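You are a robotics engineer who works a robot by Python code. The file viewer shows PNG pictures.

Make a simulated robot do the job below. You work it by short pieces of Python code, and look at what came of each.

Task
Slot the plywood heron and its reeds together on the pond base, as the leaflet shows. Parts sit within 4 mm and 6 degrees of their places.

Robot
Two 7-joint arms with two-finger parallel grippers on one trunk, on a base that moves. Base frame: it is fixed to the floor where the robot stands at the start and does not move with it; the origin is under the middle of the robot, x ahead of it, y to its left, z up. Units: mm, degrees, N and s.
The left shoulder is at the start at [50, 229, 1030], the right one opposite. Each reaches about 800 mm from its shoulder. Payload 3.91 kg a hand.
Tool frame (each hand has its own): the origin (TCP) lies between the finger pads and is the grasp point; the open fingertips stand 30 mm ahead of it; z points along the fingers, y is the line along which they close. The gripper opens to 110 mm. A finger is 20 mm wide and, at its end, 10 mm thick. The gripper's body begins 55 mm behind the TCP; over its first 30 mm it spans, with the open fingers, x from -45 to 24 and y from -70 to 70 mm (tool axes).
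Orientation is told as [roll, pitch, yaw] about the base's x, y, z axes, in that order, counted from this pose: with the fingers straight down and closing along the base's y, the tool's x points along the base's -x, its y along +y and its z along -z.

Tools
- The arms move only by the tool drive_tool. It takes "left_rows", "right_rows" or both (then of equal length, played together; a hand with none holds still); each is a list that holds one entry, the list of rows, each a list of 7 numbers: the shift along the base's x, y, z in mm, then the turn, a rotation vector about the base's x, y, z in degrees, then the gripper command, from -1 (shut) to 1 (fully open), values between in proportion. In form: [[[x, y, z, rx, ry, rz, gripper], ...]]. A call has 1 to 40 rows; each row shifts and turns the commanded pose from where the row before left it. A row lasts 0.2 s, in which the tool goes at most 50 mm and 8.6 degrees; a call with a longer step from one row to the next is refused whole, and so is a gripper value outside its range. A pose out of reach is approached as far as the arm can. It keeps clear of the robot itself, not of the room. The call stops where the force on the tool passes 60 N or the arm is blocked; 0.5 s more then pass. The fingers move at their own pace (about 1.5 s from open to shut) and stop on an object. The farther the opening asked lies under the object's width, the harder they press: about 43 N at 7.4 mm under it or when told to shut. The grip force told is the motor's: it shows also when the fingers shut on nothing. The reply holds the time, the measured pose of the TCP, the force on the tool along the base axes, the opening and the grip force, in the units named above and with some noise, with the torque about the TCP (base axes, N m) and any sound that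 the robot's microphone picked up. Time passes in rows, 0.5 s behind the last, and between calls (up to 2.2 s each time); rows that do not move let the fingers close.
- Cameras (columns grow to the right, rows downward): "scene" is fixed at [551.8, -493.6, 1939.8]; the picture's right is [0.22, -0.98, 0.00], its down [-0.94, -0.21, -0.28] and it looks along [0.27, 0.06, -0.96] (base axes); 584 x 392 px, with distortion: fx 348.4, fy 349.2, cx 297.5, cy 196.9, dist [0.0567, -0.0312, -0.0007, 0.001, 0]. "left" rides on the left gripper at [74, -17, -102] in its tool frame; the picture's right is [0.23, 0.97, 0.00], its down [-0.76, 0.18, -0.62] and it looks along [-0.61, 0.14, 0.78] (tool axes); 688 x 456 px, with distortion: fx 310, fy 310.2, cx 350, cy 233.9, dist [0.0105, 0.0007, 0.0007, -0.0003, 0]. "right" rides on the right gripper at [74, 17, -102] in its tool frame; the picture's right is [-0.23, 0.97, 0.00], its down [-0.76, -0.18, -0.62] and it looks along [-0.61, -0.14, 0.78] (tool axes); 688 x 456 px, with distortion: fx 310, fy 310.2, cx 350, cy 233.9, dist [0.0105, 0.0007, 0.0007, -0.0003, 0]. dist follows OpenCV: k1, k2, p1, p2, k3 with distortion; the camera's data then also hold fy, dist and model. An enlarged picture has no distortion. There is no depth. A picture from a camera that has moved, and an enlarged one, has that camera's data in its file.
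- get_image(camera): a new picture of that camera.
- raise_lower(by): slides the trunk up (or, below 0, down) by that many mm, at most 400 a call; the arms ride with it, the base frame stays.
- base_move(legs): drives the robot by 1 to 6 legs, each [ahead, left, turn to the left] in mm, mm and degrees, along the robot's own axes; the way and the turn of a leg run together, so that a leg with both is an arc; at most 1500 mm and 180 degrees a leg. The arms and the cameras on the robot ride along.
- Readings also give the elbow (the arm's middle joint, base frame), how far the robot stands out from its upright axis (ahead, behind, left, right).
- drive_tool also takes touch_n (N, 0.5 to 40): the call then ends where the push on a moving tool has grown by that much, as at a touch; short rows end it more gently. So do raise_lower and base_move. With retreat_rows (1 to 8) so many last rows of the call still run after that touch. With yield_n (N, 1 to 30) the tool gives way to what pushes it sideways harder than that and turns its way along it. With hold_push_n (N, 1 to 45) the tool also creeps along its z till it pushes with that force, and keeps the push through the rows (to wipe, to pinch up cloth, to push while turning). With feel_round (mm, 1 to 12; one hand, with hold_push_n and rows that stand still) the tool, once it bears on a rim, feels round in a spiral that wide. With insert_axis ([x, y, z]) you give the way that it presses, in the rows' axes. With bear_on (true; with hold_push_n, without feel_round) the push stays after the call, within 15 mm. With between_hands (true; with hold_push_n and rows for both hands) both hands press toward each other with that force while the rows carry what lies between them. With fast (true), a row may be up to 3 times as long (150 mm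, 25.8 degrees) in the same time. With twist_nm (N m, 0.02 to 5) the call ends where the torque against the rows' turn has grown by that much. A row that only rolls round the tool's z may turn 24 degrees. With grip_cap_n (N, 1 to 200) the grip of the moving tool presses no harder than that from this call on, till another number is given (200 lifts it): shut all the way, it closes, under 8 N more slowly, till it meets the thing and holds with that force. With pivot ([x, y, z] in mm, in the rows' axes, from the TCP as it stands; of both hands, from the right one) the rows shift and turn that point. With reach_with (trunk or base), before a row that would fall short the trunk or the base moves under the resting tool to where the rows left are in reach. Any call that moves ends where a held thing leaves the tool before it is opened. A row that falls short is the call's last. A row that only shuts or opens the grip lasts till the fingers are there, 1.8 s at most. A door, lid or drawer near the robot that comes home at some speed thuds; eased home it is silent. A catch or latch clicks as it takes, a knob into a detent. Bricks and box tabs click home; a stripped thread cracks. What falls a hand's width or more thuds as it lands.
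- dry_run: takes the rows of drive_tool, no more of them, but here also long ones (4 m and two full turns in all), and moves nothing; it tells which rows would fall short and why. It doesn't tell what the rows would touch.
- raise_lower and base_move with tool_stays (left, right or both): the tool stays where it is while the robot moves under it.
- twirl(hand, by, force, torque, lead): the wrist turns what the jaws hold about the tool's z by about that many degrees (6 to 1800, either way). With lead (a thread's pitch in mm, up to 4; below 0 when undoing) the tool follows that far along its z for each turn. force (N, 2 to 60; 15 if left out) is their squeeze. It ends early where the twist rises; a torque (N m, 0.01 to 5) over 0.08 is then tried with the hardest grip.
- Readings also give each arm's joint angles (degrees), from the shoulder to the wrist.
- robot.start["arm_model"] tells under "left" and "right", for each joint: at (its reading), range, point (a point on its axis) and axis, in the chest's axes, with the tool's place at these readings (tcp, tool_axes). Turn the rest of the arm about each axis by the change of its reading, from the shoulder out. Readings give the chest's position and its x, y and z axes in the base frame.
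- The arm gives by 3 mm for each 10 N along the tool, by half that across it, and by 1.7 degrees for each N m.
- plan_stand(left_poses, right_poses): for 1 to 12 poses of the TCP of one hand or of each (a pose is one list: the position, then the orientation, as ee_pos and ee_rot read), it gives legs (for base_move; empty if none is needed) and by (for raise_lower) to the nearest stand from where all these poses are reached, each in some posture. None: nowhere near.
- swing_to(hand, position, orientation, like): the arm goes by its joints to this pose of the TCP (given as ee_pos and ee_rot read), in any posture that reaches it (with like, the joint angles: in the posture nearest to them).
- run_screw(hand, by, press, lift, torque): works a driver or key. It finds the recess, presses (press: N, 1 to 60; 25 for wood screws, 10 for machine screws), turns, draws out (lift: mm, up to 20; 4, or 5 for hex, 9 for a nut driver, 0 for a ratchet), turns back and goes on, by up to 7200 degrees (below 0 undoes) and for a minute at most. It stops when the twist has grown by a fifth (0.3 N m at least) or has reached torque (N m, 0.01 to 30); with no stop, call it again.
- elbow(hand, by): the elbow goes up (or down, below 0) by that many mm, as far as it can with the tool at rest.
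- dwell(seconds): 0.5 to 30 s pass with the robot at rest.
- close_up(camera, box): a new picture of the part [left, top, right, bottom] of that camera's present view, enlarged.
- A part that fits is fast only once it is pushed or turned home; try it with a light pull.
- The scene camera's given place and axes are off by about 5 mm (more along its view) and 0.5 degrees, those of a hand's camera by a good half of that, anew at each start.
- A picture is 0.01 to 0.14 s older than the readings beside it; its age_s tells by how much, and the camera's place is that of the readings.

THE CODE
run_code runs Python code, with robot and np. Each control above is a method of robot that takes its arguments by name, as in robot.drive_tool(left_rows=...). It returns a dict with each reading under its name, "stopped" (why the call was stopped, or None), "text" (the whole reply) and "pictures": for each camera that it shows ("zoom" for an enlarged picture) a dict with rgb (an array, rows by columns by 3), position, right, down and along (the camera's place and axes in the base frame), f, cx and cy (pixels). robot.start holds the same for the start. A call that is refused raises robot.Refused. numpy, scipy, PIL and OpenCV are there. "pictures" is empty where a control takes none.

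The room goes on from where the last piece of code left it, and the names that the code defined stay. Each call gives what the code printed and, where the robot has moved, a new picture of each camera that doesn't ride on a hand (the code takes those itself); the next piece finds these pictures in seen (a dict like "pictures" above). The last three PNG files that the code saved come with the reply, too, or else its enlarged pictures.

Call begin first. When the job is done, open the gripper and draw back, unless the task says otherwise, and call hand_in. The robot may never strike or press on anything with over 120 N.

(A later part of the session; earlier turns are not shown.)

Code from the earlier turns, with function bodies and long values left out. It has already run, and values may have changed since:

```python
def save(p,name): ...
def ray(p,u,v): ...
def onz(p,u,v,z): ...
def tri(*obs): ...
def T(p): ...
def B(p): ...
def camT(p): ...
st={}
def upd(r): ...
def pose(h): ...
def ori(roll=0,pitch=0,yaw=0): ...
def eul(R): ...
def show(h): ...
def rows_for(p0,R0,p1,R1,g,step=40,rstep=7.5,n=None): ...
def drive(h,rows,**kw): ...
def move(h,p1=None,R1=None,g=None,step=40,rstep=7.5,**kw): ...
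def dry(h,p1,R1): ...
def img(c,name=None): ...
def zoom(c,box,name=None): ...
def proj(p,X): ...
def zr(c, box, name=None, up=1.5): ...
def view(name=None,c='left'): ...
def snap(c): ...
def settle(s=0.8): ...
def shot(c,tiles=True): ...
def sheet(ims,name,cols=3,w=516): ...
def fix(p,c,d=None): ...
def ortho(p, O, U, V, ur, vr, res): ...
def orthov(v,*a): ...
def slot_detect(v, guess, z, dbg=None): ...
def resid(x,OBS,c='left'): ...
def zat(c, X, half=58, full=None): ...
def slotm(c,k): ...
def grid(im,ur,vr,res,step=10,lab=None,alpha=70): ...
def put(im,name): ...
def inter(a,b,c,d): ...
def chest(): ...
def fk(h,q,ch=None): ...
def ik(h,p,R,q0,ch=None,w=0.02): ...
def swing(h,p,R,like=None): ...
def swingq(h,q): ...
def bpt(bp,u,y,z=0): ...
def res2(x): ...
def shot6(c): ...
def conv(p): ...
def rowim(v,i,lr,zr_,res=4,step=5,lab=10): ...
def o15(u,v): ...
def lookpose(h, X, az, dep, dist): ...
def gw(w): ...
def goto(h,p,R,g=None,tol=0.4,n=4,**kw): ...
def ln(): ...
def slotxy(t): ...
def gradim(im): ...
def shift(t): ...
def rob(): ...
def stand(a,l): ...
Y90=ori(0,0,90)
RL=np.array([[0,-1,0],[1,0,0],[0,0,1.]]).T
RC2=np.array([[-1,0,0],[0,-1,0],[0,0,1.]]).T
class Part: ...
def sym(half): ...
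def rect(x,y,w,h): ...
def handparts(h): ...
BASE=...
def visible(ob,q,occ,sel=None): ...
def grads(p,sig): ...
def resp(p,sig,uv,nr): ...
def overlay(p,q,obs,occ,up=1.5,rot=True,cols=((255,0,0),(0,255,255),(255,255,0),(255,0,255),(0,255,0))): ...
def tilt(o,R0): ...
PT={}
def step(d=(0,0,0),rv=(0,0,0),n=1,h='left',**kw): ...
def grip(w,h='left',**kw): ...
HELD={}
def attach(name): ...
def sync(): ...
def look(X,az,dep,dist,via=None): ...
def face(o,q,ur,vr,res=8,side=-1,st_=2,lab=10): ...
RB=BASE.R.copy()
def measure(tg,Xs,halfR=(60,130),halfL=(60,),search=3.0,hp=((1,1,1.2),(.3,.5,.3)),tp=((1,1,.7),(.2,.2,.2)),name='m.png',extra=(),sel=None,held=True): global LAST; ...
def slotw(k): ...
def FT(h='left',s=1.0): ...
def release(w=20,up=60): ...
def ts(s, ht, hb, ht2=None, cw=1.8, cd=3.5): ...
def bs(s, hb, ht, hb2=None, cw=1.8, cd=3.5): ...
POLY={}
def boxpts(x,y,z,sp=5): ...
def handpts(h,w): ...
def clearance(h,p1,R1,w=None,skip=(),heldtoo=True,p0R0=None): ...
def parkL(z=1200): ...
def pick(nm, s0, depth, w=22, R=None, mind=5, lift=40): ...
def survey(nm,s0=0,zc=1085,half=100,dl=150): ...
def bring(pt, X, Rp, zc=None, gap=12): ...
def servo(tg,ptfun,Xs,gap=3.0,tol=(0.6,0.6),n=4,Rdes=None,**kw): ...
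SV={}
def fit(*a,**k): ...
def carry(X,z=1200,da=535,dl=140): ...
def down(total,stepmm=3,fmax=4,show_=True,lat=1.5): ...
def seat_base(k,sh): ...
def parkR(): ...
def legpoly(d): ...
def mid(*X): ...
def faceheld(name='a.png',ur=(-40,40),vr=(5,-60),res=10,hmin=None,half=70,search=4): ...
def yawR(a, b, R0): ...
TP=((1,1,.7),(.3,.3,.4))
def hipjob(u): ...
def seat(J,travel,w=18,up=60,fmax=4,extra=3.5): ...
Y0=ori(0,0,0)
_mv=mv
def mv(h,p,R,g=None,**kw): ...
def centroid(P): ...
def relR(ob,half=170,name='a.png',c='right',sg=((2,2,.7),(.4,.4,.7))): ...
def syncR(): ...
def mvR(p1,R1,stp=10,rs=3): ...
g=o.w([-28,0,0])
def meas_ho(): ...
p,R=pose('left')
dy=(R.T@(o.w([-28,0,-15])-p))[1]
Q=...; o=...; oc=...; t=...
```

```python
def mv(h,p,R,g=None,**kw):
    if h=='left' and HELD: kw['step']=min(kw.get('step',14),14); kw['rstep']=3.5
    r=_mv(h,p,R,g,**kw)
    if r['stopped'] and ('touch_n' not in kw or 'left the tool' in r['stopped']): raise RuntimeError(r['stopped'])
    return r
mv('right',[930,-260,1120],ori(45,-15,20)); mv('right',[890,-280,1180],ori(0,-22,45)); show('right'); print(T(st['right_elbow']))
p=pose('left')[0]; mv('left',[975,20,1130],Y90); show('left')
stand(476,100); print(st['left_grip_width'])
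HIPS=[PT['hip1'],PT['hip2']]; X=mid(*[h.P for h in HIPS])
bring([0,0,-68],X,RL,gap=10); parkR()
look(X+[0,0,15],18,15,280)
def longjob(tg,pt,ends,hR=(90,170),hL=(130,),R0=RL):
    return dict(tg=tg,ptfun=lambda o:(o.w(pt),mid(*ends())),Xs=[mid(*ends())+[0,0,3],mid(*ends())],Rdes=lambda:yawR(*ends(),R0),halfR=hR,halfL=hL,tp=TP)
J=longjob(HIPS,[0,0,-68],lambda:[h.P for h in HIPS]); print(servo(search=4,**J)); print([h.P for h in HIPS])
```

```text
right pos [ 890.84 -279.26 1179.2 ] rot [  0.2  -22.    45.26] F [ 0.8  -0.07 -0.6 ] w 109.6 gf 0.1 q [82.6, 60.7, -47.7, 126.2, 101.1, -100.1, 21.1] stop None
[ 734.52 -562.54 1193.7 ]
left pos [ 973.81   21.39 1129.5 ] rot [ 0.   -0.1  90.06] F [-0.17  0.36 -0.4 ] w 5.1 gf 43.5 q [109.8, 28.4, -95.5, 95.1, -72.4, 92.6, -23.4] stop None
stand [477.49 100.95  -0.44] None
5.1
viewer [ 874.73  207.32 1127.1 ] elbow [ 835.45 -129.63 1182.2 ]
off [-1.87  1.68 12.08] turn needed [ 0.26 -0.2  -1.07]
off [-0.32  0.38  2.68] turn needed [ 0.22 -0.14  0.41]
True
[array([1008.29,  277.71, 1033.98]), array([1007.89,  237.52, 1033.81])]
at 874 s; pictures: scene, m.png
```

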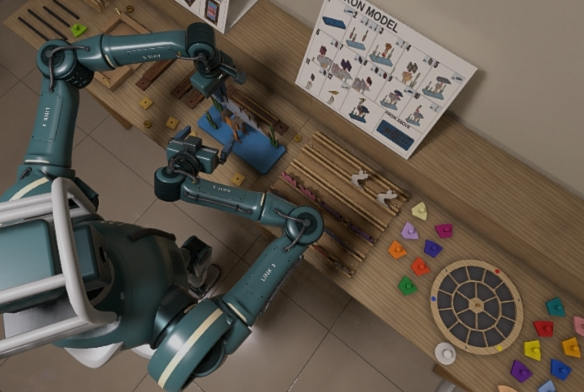

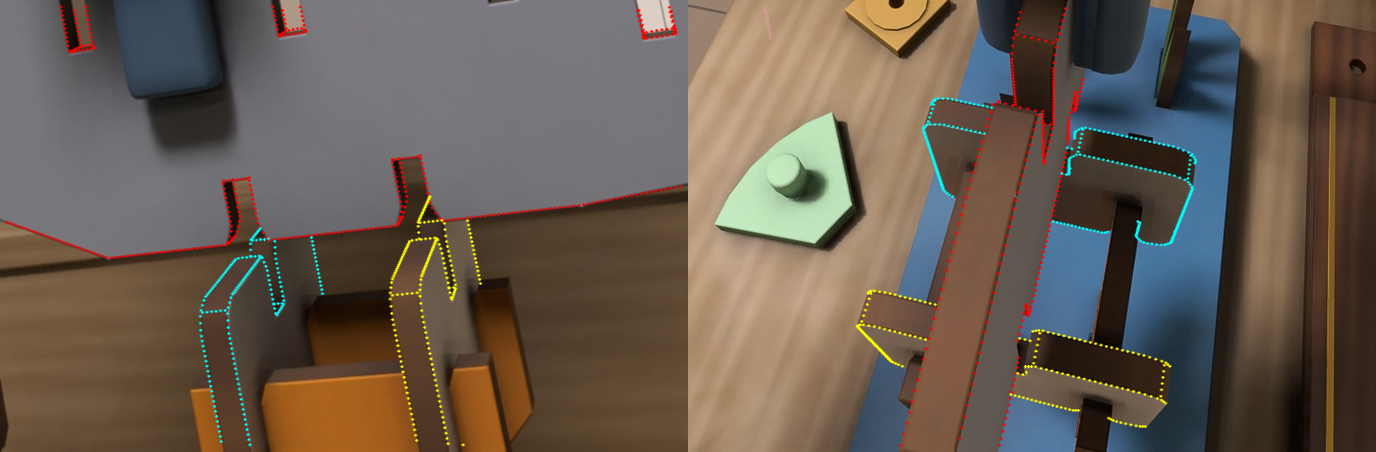

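```python
print(seat(J,28)); print(PT['body'].P-BASE.P,tilt(PT['body'],RL))
```

```text
3:3.5(-0.2,-0.4,-0.4) 6:4.6(0.1,-0.4,-0.6) 9:8.4(0.2,-0.2,-0.5) 12:10.9(-0.2,-0.2,-0.5) 15:15.5(-0.3,-0.0,-0.6) 18:18.0(0.1,-0.2,-0.6) 21:21.5(-0.1,0.1,-0.8) 24:23.3(-0.0,-0.0,-0.6) 27:26.7(-0.0,0.1,-0.5) 30:28.9(0.2,-0.2,-0.2) 33:31.1(-0.2,-0.1,3.4) 34:31.2(0.1,0.1,5.1)
seat [0.11 0.02 0.19] [-0.35 -0.   -0.2 ]
after [0.09 0.03 0.23] [-0.08 -0.05 -0.05] place [  1.06   1.2  199.45]
True
[  1.06   1.2  199.45] [-0.08 -0.05 -0.96]
at 898 s; pictures: scene, m.png
```

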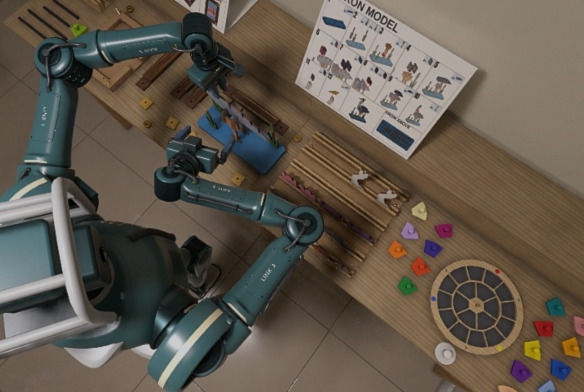

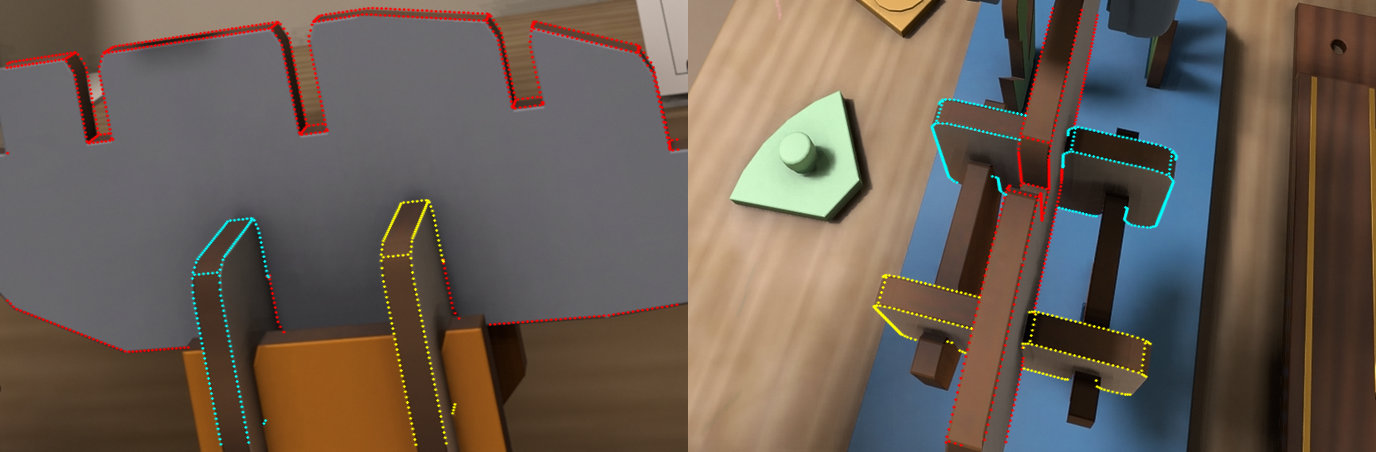

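```python
print(tilt(BASE,RB),eul(pose('left')[1]))
o=PT['body']; g=o.w([-28,0,0]); g[0]=o.P[0]
mv('left',g+[0,0,45],ori(0,0,90.1),skip=('body',),mind=5); mv('left',g+[0,0,8],ori(0,0,90.1),skip=('body',),mind=4,step=8,touch_n=3); settle(0.5)
grip(None); print(FT(),eul(pose('left')[1])); grip(18); step((0,0,50),n=7,touch_n=4)
measure([o]+HIPS,J['Xs'],halfR=(90,200),halfL=(170,),held=False,tp=((1,1,.7),(.5,.5,.8)),name=None); print(o.P-BASE.P,tilt(o,RL))
parkR(); parkL(); survey('pink1')
```

```text
[-0.02 -0.1  -0.08] [ 0.2   0.5  88.96]
(array([-0.1 , -0.04,  0.31]), array([0.01, 0.  , 0.  ])) [ 0.1  -0.2  89.96]
[  0.38   0.92 199.39] [-0.05 -0.11  0.  ]
stand [ 472.57 -116.83   -0.64] None
pink1 [985.11  28.89 917.81] [-0.27  0.18  0.04]
at 918 s; pictures: scene, p.png
```

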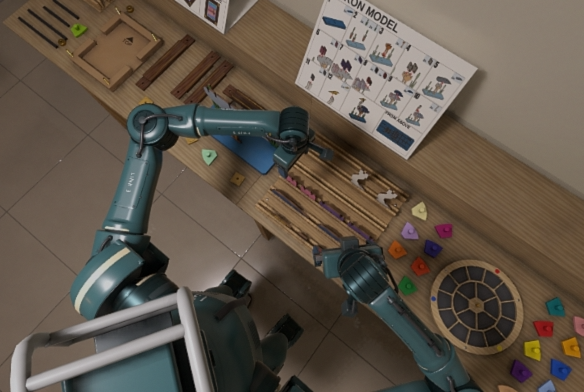

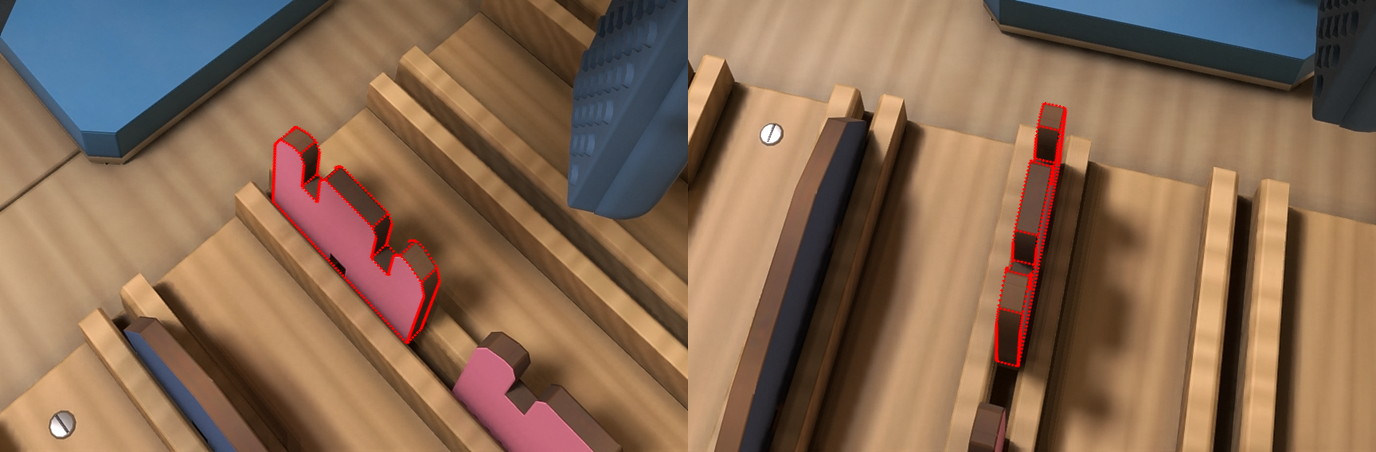

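```python
def pick(nm,s0,depth,w=22,mind=5,lift=40):
    # depth: how far the fingertips reach below the part's origin
    o=PT[nm]; R=Y90; g=o.w([s0,0,-depth])+[0,0,31.5]; top=o.hi[1]-1
    grip(w); p=pose('left')[0]; mv('left',[g[0],g[1],p[2]],R)
    hv=depth+top+10
    if p[2]>g[2]+hv: mv('left',g+[0,0,hv],R,skip=(nm,),mind=mind)
    settle(0.6); t=zat('left',o.w([s0+10,0,-15]),110); z_=o.P[2]; zr_=882 if g[0]>1090 else 872
    fit([(t,'left')],[o],[x for x in PT.values() if np.linalg.norm(x.P-o.P)<150]+handparts('left'),[((1.2,1.2,.6),(.3,.2,.2))],search=3,campri=(.01,.01),sel=lambda X:X[:,2]>zr_+3)
    g=o.w([s0,0,-depth])+[0,0,31.5]
    r=mv('left',g,R,skip=(nm,),mind=mind,step=6,touch_n=4)
    if r['stopped']: return False
    settle(0.5); print('at',pose('left')[0]-g); grip(None); F,M=FT(); print('gripped',st['left_grip_width'],F); attach(nm); HELD['p'][1]=0
    if abs(F[0])>1.5: step((F[0]*0.3,0,0))
    r=step((0,0,lift),n=int(lift/3),touch_n=8); print('lifted',st['left_grip_width'],FT()[0]); return not r['stopped']
BODY=PT['body']
assert pick('pink1',0,17)
X=BODY.w([-80,0,0]); carry(X,da=520,dl=190); bring([0,0,-62],X,RC2,gap=15)
look(X+[0,0,25],62,16,280)
o,Q=faceheld(vr=(5,-68),res=8,hmin=-46,half=80)
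```

```text
at [-1.45  1.23 -1.85]
gripped 4.3 [ 1.8  -0.09 -0.2 ]
lifted 4.3 [ 0.23  0.03 -0.21]
stand [484.97 142.09  -0.14] None
viewer [ 950.28  208.65 1177.6 ] elbow [ 823.06 -190.95 1139.1 ]
fit [('right', 'pink1', 208, 227, 0.05), ('left', 'pink1', 151, 168, 0.03)] cam [ 0.11  0.24  0.09 -0.02  0.02 -0.01  0.12  0.11 -0.41 -0.01  0.01  0.02]
[ 1.07  0.39 13.79]
at 950 s; pictures: scene, a.png
```

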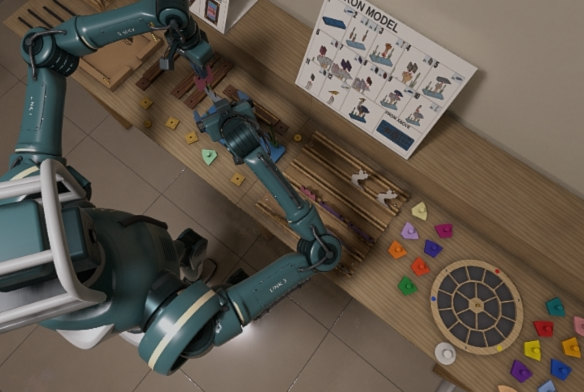

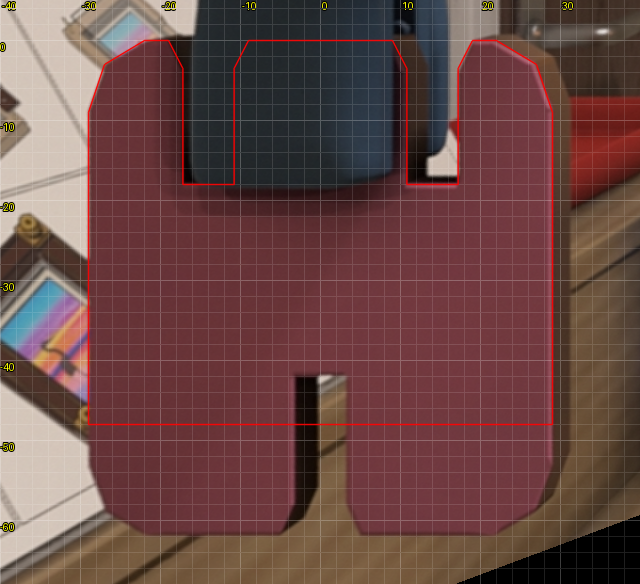

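```python
POLY['pink']=[(-29,-9),(-27,-3),(-22,0)]+ts(-14,0,-18)+ts(14,0,-18)+[(22,0),(27,-3),(29,-9),(29,-53),(27,-59),(22,-62)]+bs(0,-62,-42)+[(-22,-62),(-27,-59),(-29,-53)]
for k in('pink1','pink2'): PT[k].shape(POLY['pink'])
def crossjob(s0,h0,H,tg=None,hR=(80,170),hL=(120,)):
    # rib of height H into the body's slot at s0, whose mouth is at h0
    return dict(tg=[BODY]+(tg or []),ptfun=lambda o:(o.w([0,0,-H]),BODY.w([s0,0,h0])),Xs=[BODY.w([s0,0,h0+8]),BODY.w([s0,0,h0])],Rdes=lambda:BODY.R@RL.T@RC2,halfR=hR,halfL=hL,tp=((1,1,.7),(.3,.3,.3)))
def seat2(J,travel,w=14,up=55,fmax=2.0):
    kw={k:v for k,v in J.items() if k not in('ptfun','Rdes','tg','Xs')}; Xs=[x-[0,0,travel*0.3] for x in J['Xs']]
    ok=down(SV['e'][2]+travel-2.2,4,fmax)
    for i in range(3):
        o=measure(J['tg'],Xs,**kw); attach(o.name); a,b=J['ptfun'](o); e=a-b+[0,0,travel]; print('seat',e,tilt(o,J['Rdes']()),'body',BODY.P-BASE.P,tilt(BODY,RL))
        if e[2]<1.6 or not ok: break
        ok=down(e[2]-0.6,3,fmax)
    if e[2]<2.0:
        release(w,up); kw['tp']=((1,1,1),(.5,.5,.5)); measure([o]+J['tg'],Xs,held=False,**kw); a,b=J['ptfun'](o); e=a-b+[0,0,travel]
        print('after',e,tilt(o,J['Rdes']()),'body',BODY.P-BASE.P,tilt(BODY,RL)); return abs(e[2])<0.8
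    return False
J=crossjob(-80,0,62); bring([0,0,-62],X,RC2,gap=6)
if servo(**J): print(seat2(J,40))
```

```text
off [ 0.42 -0.23  6.11] turn needed [ 0.33 -0.24  0.22]
off [-0.06  0.5   2.22] turn needed [ 0.35 -0.36  0.22]
4:4.6(0.3,-0.2,0.0) 8:8.2(0.0,0.2,-0.6) 12:13.2(-0.3,0.1,-0.5) 16:16.4(-0.1,0.2,-0.0) 20:20.1(0.1,-0.3,-0.3) 24:25.3(-0.2,-0.1,-0.0) 28:27.5(-0.2,0.1,0.2) 32:31.0(0.1,-0.1,-0.4) 36:37.4(-0.2,-0.1,0.1) 40:41.5(-0.0,-0.4,-0.4) 40:41.4(0.0,-0.2,0.1)
seat [0.25 0.22 2.93] [-0.32  0.38 -0.16] body [  0.6    0.32 199.31] [ 0.   -0.09 -0.04]
2:1.1(0.1,-0.1,0.1)
seat [0.2  0.15 0.49] [-0.26  0.42 -0.11] body [  0.57   0.52 199.12] [ 0.   -0.2  -0.02]
after [ 0.15  0.28 -0.12] [-0.1   0.19 -0.09] body [  0.95   0.67 199.1 ] [ 0.06 -0.06 -0.01]
True
at 978 s; pictures: scene, m.png
```

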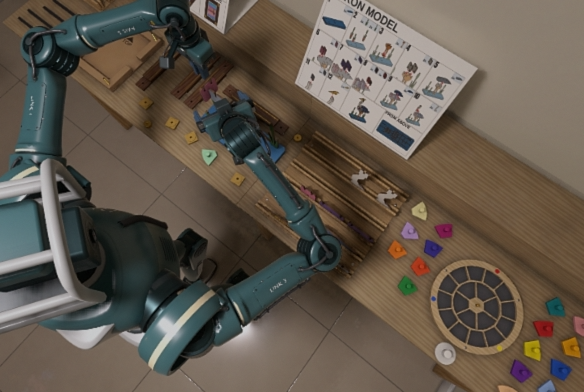

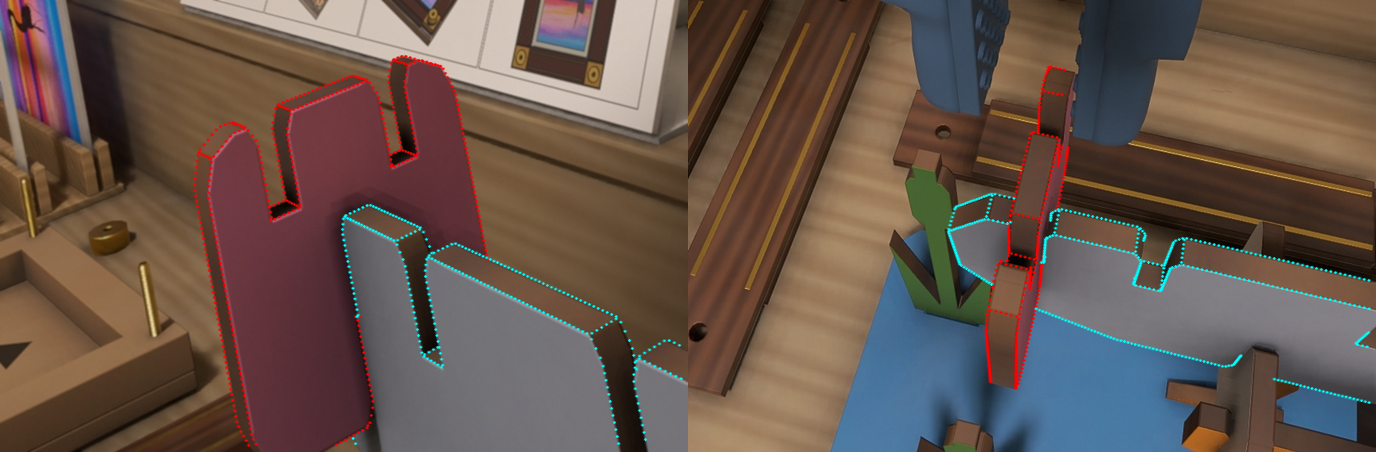

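```python
parkR(); upd(robot.elbow(hand='right',by=70)); print(T(st['right_elbow'])); parkL(); survey('pink2')
assert pick('pink2',0,17)
X=BODY.w([-52,0,0]); carry(X,da=520,dl=190); bring([0,0,-62],X,RC2,gap=8)
look(X+[0,0,25],62,16,280)
J=crossjob(-52,0,62,[PT['pink1']]); print(servo(search=4,**J))
```

```text
[ 750.19 -298.11 1282.8 ]
stand [ 470.64 -196.99   -0.14] None
pink2 [984.53 -46.58 917.13] [-0.15  0.13 -0.25]
at [-0.08 -0.59  0.71]
gripped 4.8 [ 0.21 -0.03 -0.04]
lifted 4.8 [ 0.31 -0.02 -0.34]
stand [487.6  118.04   0.06] None
viewer [ 948.08  181.01 1176.8 ] elbow [ 818.21 -244.56 1223.  ]
off [0.94 0.62 6.72] turn needed [ 0.26  0.18 -0.36]
off [0.97 0.62 3.58] turn needed [ 0.33  0.21 -0.51]
off [0.2  0.07 2.5 ] turn needed [ 0.37  0.18 -0.55]
True
at 1031 s; pictures: scene, p.png, m.png
```

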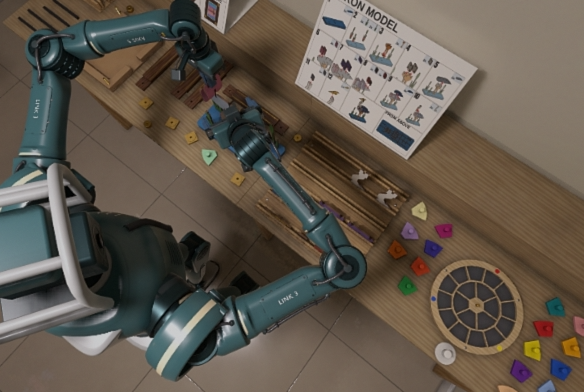

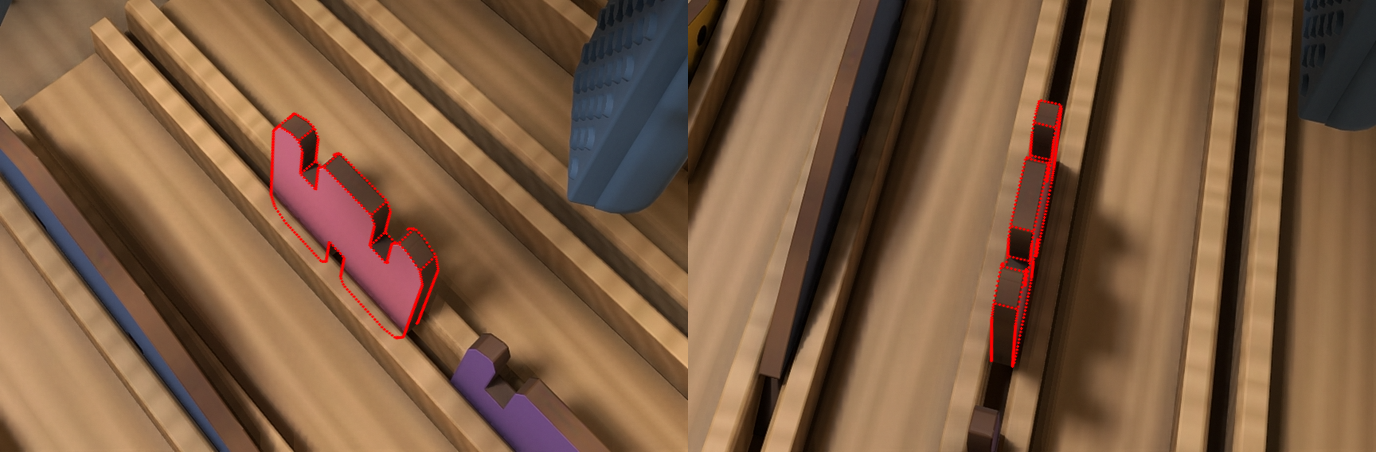

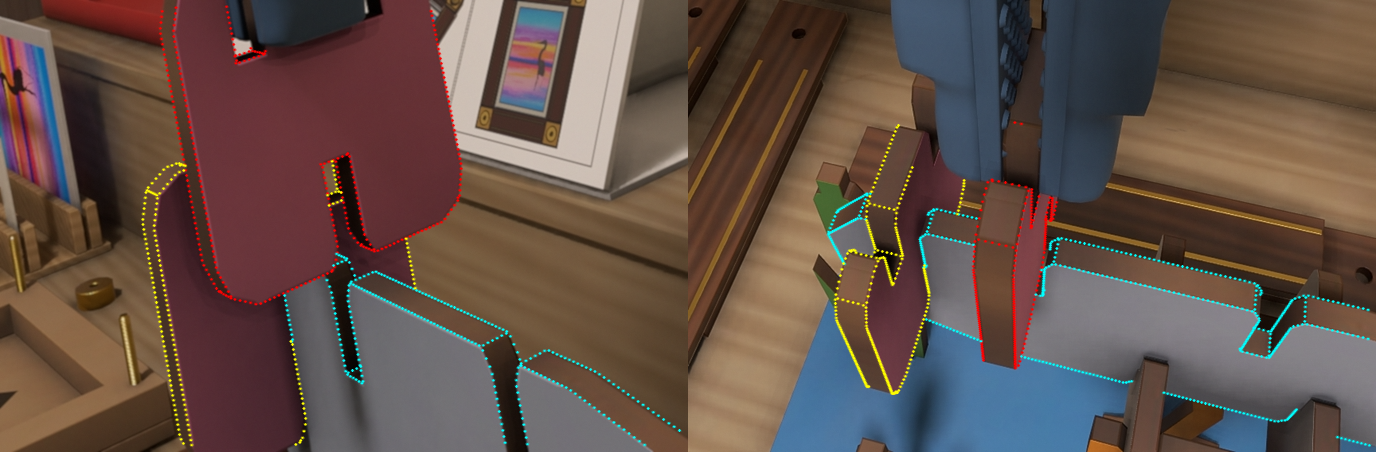

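```python
assert seat2(J,40,w=13)
parkR(); parkL(); survey('purple1')
assert pick('purple1',-18,24)
X=BODY.w([0,0,0]); carry(X,da=520,dl=190); bring([0,0,-50],X,RC2,gap=15)
look(X+[0,0,20],62,16,280)
o,Q=faceheld(ur=(-50,50),vr=(5,-56),res=8,hmin=-34,half=95)
```

```text
4:4.1(0.2,0.1,-0.2) 8:7.1(-0.0,0.1,-0.1) 12:12.0(0.3,-0.1,-0.4) 16:16.8(-0.0,-0.1,0.1) 20:19.8(0.0,0.2,0.1) 24:25.2(-0.1,0.2,-0.0) 28:27.0(0.0,-0.2,-0.1) 32:30.7(0.2,-0.1,-0.2) 36:35.1(-0.3,0.2,0.3) 40:41.0(0.2,0.2,-0.3) 40:40.9(-0.1,-0.1,-0.3)
seat [0.19 0.03 2.12] [-0.3  -0.12  0.04] body [ -0.06   0.41 198.73] [ 0.09 -0.03  0.07]
2:0.4(-0.3,0.3,-0.5)
seat [-0.21 -0.23  0.67] [-0.25 -0.12  0.07] body [ -0.1    0.13 198.45] [ 0.06 -0.08  0.07]
after [-0.18 -0.1  -0.1 ] [-0.11  0.01  0.08] body [  0.09   0.08 198.85] [ 0.07 -0.02  0.03]
stand [ 471.12 -284.42   -0.24] None
purple1 [ 984.3  -140.24  905.48] [ 0.39 -0.31  0.  ]
at [ 0.93 -2.58 -0.93]
gripped 4.9 [1.18 0.4  0.05]
lifted 4.9 [ 0.36 -0.03  0.02]
stand [485.8   61.23  -0.34] None
viewer [ 950.71  126.5  1173.  ] elbow [ 817.41 -298.8  1209.3 ]
fit [('right', 'purple1', 243, 292, 0.09), ('left', 'purple1', 117, 118, 0.03)] cam [ 0.68  0.2  -0.01 -0.01  0.03 -0.03 -0.21 -0.16 -0.36  0.03 -0.04 -0.02]
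[15.36 -0.84  6.2 ]
at 1106 s; pictures: scene, m.png, p.png, a.png
```

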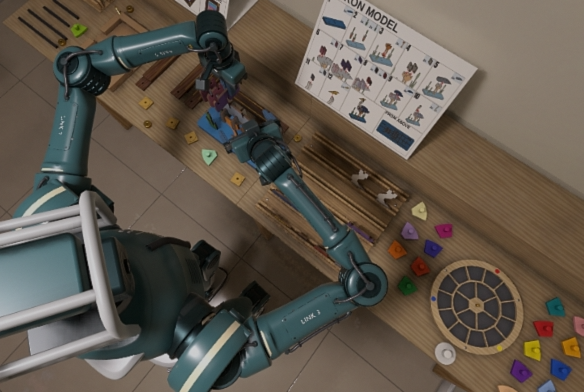

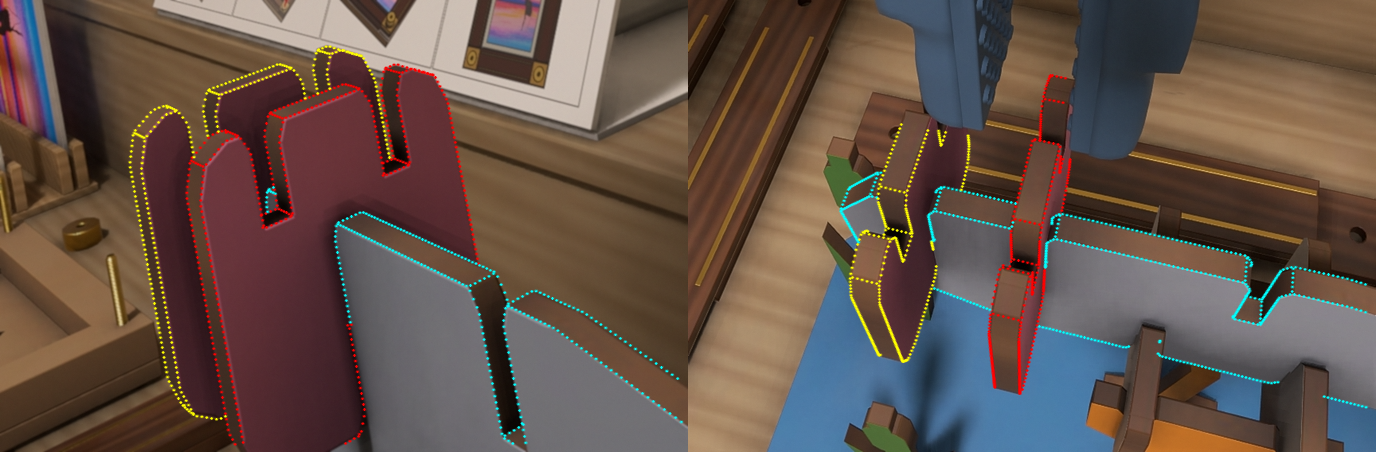

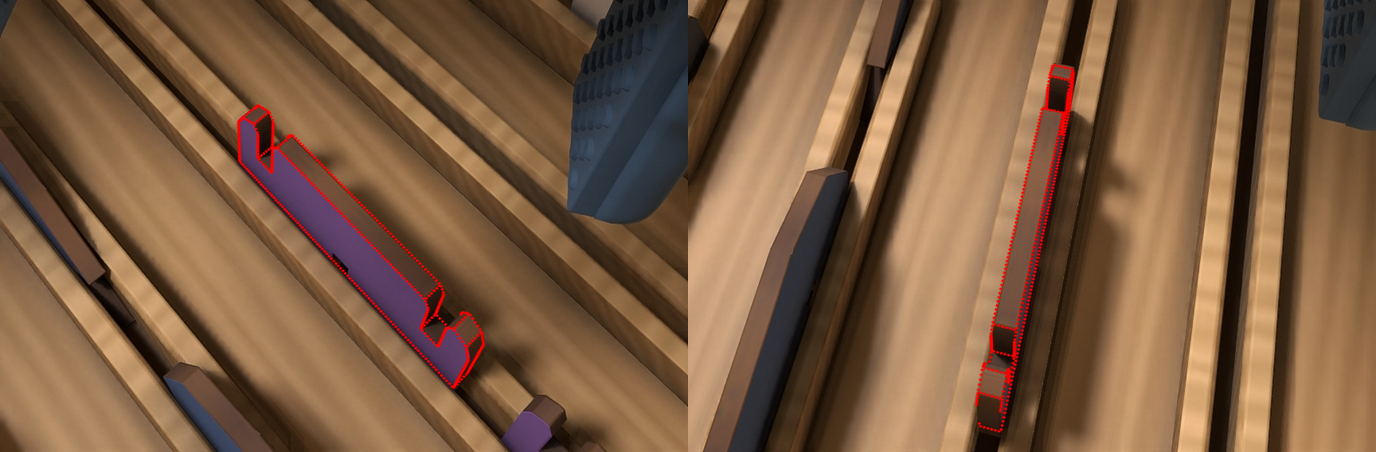

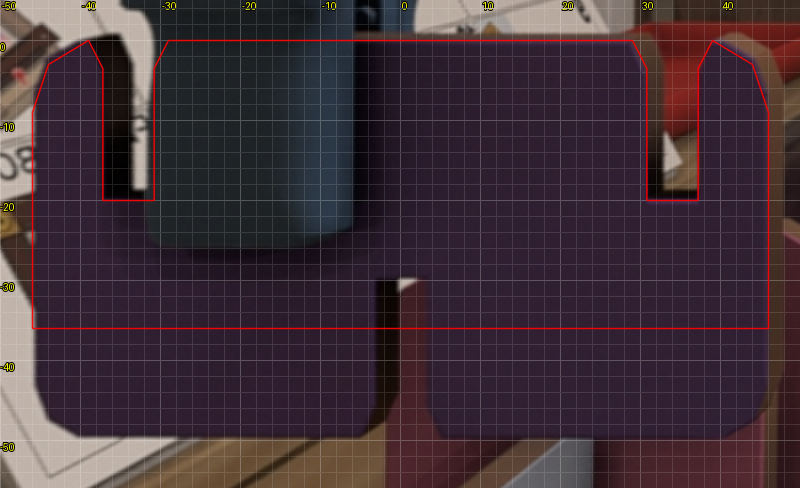

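```python
POLY['purple']=[(-46,-7),(-44.2,-2),(-40,0)]+ts(-34,0,-20)+ts(34,0,-20)+[(40,0),(44.2,-2),(46,-7),(46,-43),(44.2,-48),(40,-50)]+bs(0,-50,-30)+[(-40,-50),(-44.2,-48),(-46,-43)]
for k in('purple1','purple2'): PT[k].shape(POLY['purple'])
HELD['p'][1]=0
J=crossjob(0,0,50,hR=(95,180),hL=(140,)); bring([0,0,-50],X,RC2,gap=6)
if servo(**J): print(seat2(J,44))
```

```text
off [-0.81  1.92  4.61] turn needed [-0.32  0.01 -0.05]
off [-0.24 -0.36  2.58] turn needed [-0.35  0.01  0.02]
4:4.3(0.2,-0.1,-0.2) 8:7.8(0.1,0.2,-0.0) 12:10.8(-0.2,0.1,0.2) 16:16.1(0.1,0.3,-0.2) 20:21.2(-0.1,0.1,-0.4) 24:24.5(-0.3,0.1,-0.1) 28:27.3(0.1,0.1,-0.0) 32:31.6(-0.0,0.0,0.2) 36:36.8(-0.2,0.1,0.0) 40:39.9(0.2,0.5,-0.2) 44:44.9(-0.1,-0.2,-0.3) 44:44.8(0.1,-0.2,-0.0)
seat [0.37 0.4  2.94] [ 0.36  0.02 -0.07] body [  0.08   0.61 198.9 ] [-0.08 -0.14  0.08]
2:2.2(0.4,0.3,-0.1)
seat [ 0.01 -0.05  0.05] [ 0.32 -0.09 -0.04] body [ -0.01   0.2  199.01] [-0.09 -0.13  0.1 ]
after [-0.01 -0.04 -0.27] [ 0.02 -0.17 -0.09] body [  0.36   0.48 199.89] [-0.01 -0.03  0.02]
True
at 1137 s; pictures: scene, m.png
```

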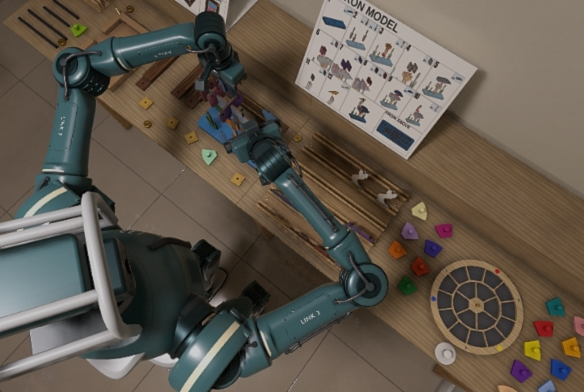

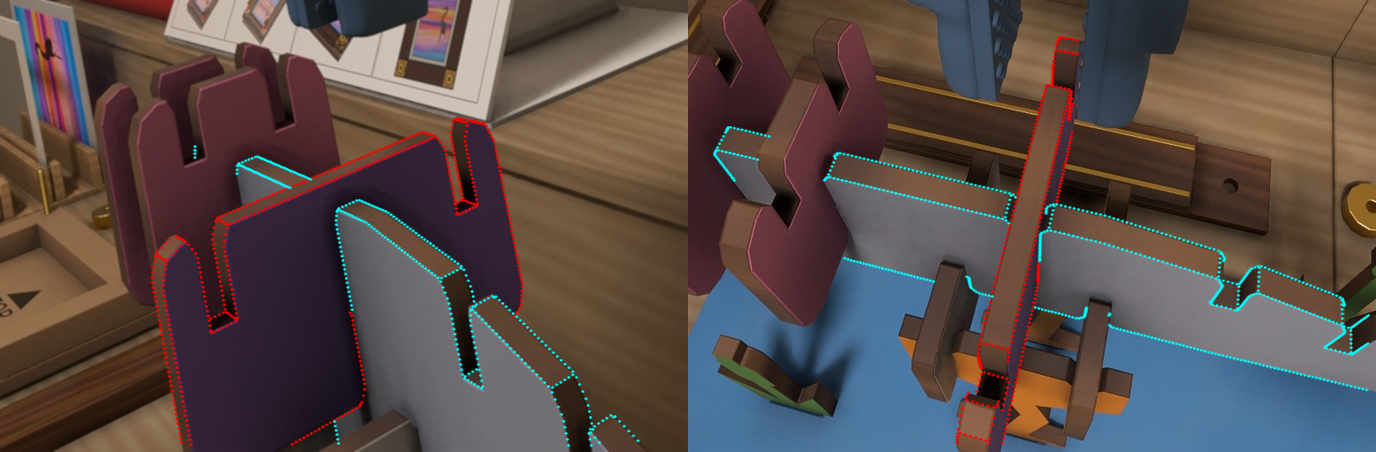

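```python
parkR(); parkL(); PT['purple2'].P[1]=-249.5; survey('purple2')
assert pick('purple2',-19,24); print(HELD['p'])
X=BODY.w([48,0,-5]); carry(X,da=520,dl=190); bring([0,0,-50],X,RC2,gap=8)
look(X+[0,0,20],62,16,280)
J=crossjob(48,-5,50,[PT['purple1']],hR=(95,180),hL=(140,)); print(servo(search=4,**J),HELD['p'])
```

```text
stand [ 475.32 -400.36    0.16] None
purple2 [ 984.06 -249.02  905.41] [ 0.07 -0.1   0.03]
at [ 0.65 -0.92 -0.79]
gripped 4.9 [0.28 0.1  0.  ]
lifted 4.9 [ 0.02 -0.08  0.3 ]
[18.1   0.    6.73]
stand [487.18  20.26   0.26] None
viewer [ 945.94   79.34 1168.9 ] elbow [ 815.85 -348.1  1211.3 ]
off [-0.08 -2.07  8.44] turn needed [-0.48  0.12 -0.18]
off [0.3  1.23 3.37] turn needed [-0.66  0.04 -0.25]
off [0.84 0.02 3.44] turn needed [-0.07 -0.02 -0.28]
off [ 0.1  -0.43  2.31] turn needed [-0.03 -0.06 -0.26]
True [17.92 -0.27  6.39]
at 1192 s; pictures: scene, p.png, m.png
```

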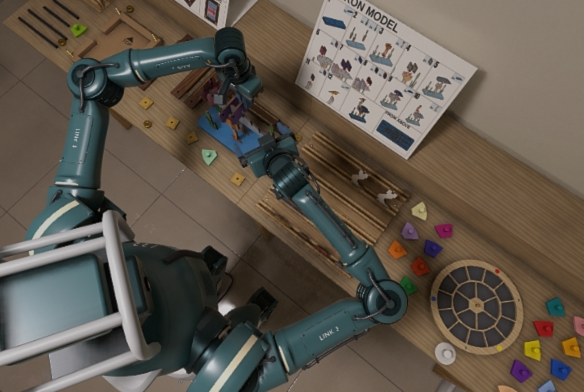

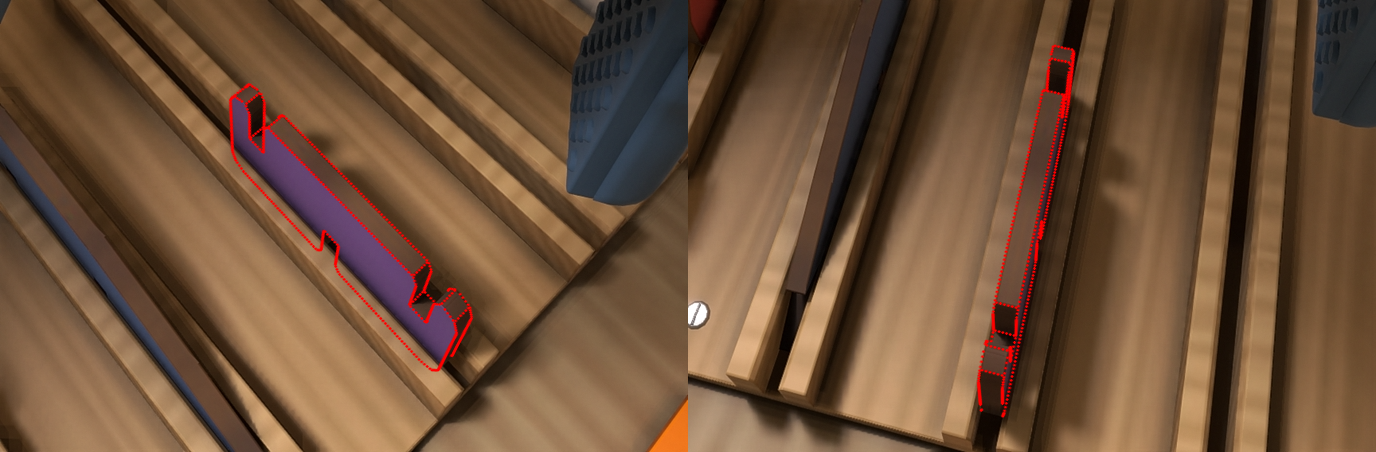

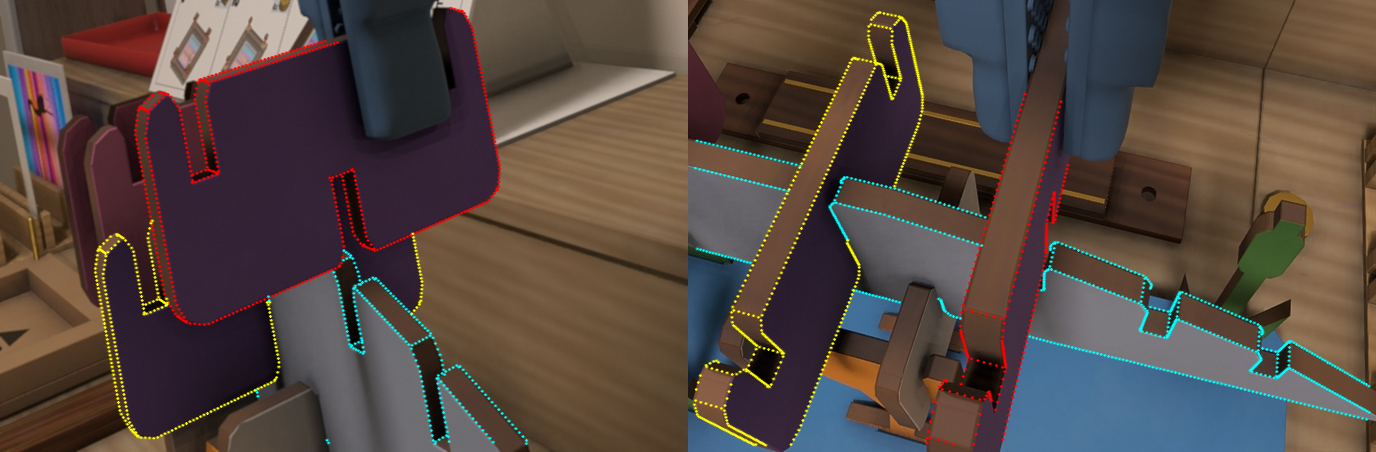

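```python
assert seat2(J,39)
parkR(); parkL(); survey('red')
assert pick('red',-17,24); print(HELD['p'])
X=BODY.w([78,0,-16]); carry(X,da=520,dl=190); bring([0,0,-45],X,RC2,gap=18)
look(X+[0,0,20],62,16,280)
o,Q=faceheld(ur=(-35,35),vr=(5,-50),res=9,hmin=-29,half=65)
```

```text
4:3.2(-0.0,0.1,-0.1) 8:6.9(-0.2,0.4,-0.2) 12:9.5(-0.1,0.1,-0.2) 16:14.2(0.2,0.1,-0.3) 20:18.2(0.0,-0.1,0.3) 24:23.1(0.0,0.1,-0.1) 28:26.9(0.2,0.1,-0.2) 32:30.5(0.0,-0.2,-0.4) 36:34.4(-0.1,0.2,-0.1) 39:38.6(0.1,-0.1,-0.4)
seat [-0.15  0.15  2.02] [0.05 0.13 0.52] body [ -0.27   0.78 199.08] [-0.28 -0.13 -0.16]
1:0.8(-0.2,-0.1,-0.0)
seat [-0.18  0.13  1.09] [0.06 0.11 0.62] body [ -0.08   0.31 199.05] [-0.23 -0.08 -0.24]
after [-0.14  0.09 -0.22] [0.12 0.06 0.62] body [  0.27   0.74 199.35] [-0.1  -0.11 -0.27]
stand [ 466.2  -338.83    0.36] None
red [ 864.47 -187.4   899.8 ] [-0.16 -0.42  0.02]
at [-1.86  0.53 -0.89]
gripped 4.8 [4.44 0.08 0.14]
lifted 4.8 [-0.06 -0.23 -0.19]
[17.58  0.    7.02]
stand [487.52 -10.93   0.96] None
viewer [ 947.45   48.25 1155.8 ] elbow [ 818.49 -376.67 1198.2 ]
fit [('right', 'red', 107, 110, 0.05), ('left', 'red', 108, 110, 0.03)] cam [ 0.3   0.14 -0.4   0.01  0.04  0.01 -0.45 -0.57 -0.18  0.08 -0.06 -0.01]
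[17.57  0.12  5.45]
at 1264 s; pictures: scene, m.png, p.png, a.png
```

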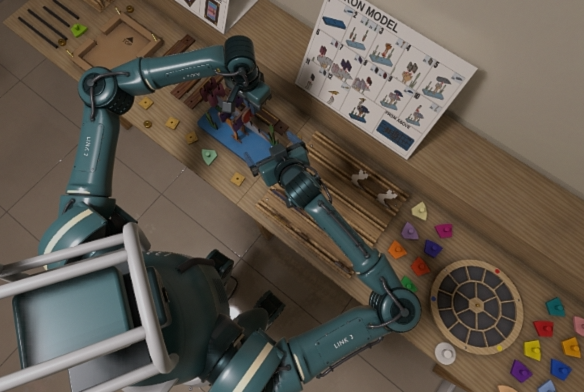

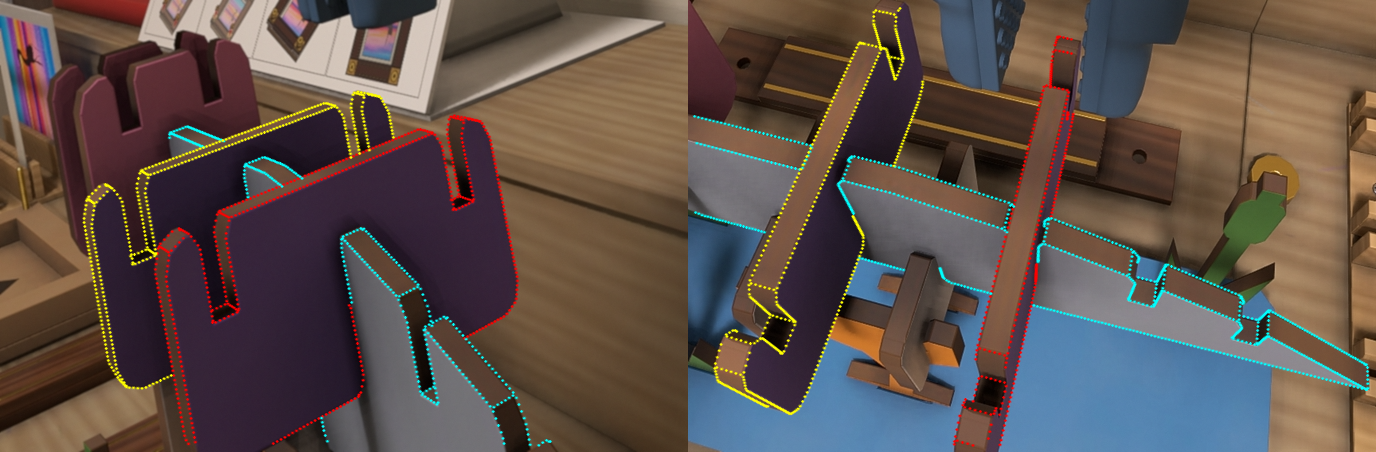

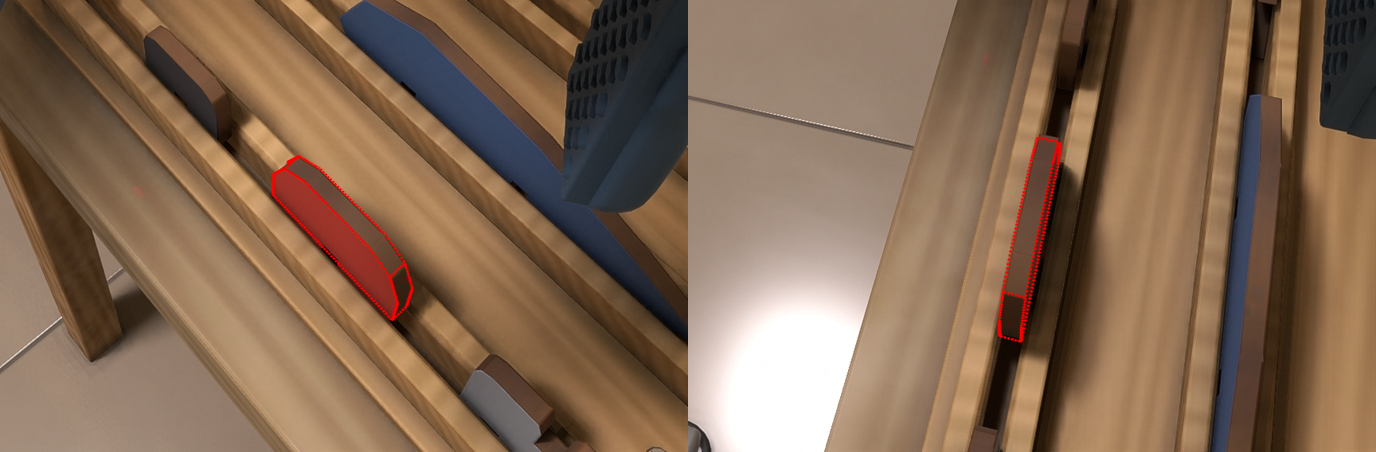

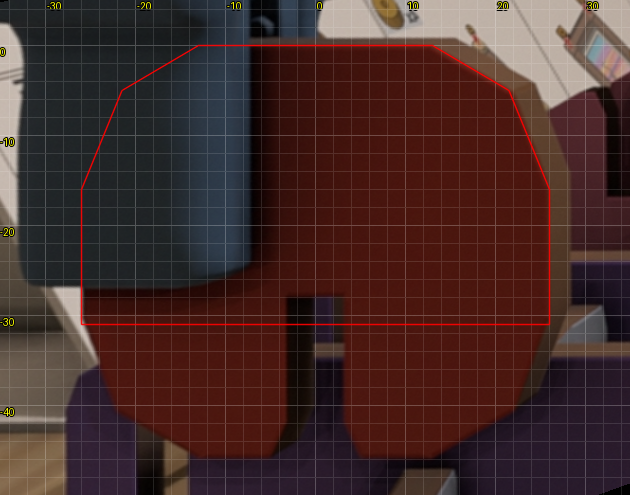

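```python
POLY['red']=[(-26,-15.5),(-22,-5.2),(-13,0),(13,0),(22,-5.2),(26,-15.5),(26,-30.5),(22,-40.8),(13,-46)]+bs(0,-46,-28)+[(-13,-46),(-22,-40.8),(-26,-30.5)]
o.shape(POLY['red'])
J=crossjob(78,-16,46,[PT['purple2']],hR=(75,180),hL=(130,)); bring([0,0,-46],X,RC2,gap=6)
if servo(**J): print(seat2(J,38.2,w=12))
```

```text
off [0.52 1.03 5.18] turn needed [-0.28 -0.25 -0.13]
off [-0.24  0.33  3.23] turn needed [-0.32 -0.28 -0.07]
4:3.5(-0.4,0.1,-0.2) 8:7.6(-0.3,0.3,-0.1) 12:11.6(-0.1,-0.0,-0.4) 16:15.9(-0.0,-0.3,0.3) 20:20.2(-0.2,-0.0,0.0) 24:22.5(-0.0,-0.2,-0.0) 28:27.8(0.1,0.2,0.2) 32:30.7(0.0,-0.0,-0.4) 36:35.4(-0.0,0.2,-0.3) 39:38.4(0.4,0.1,-0.8)
seat [-0.16 -0.07  2.06] [0.38 0.37 0.15] body [ -0.87   0.85 199.86] [-0.1  -0.23 -0.33]
1:1.2(0.0,0.0,-0.1)
seat [-0.18 -0.04  0.99] [0.44 0.35 0.26] body [ -1.05   0.6  200.04] [-0.14 -0.19 -0.38]
after [-0.05 -0.09 -0.2 ] [0.26 0.14 0.09] body [ -0.71   0.89 200.4 ] [-0.14 -0.21 -0.38]
True
at 1292 s; pictures: scene, m.png
```

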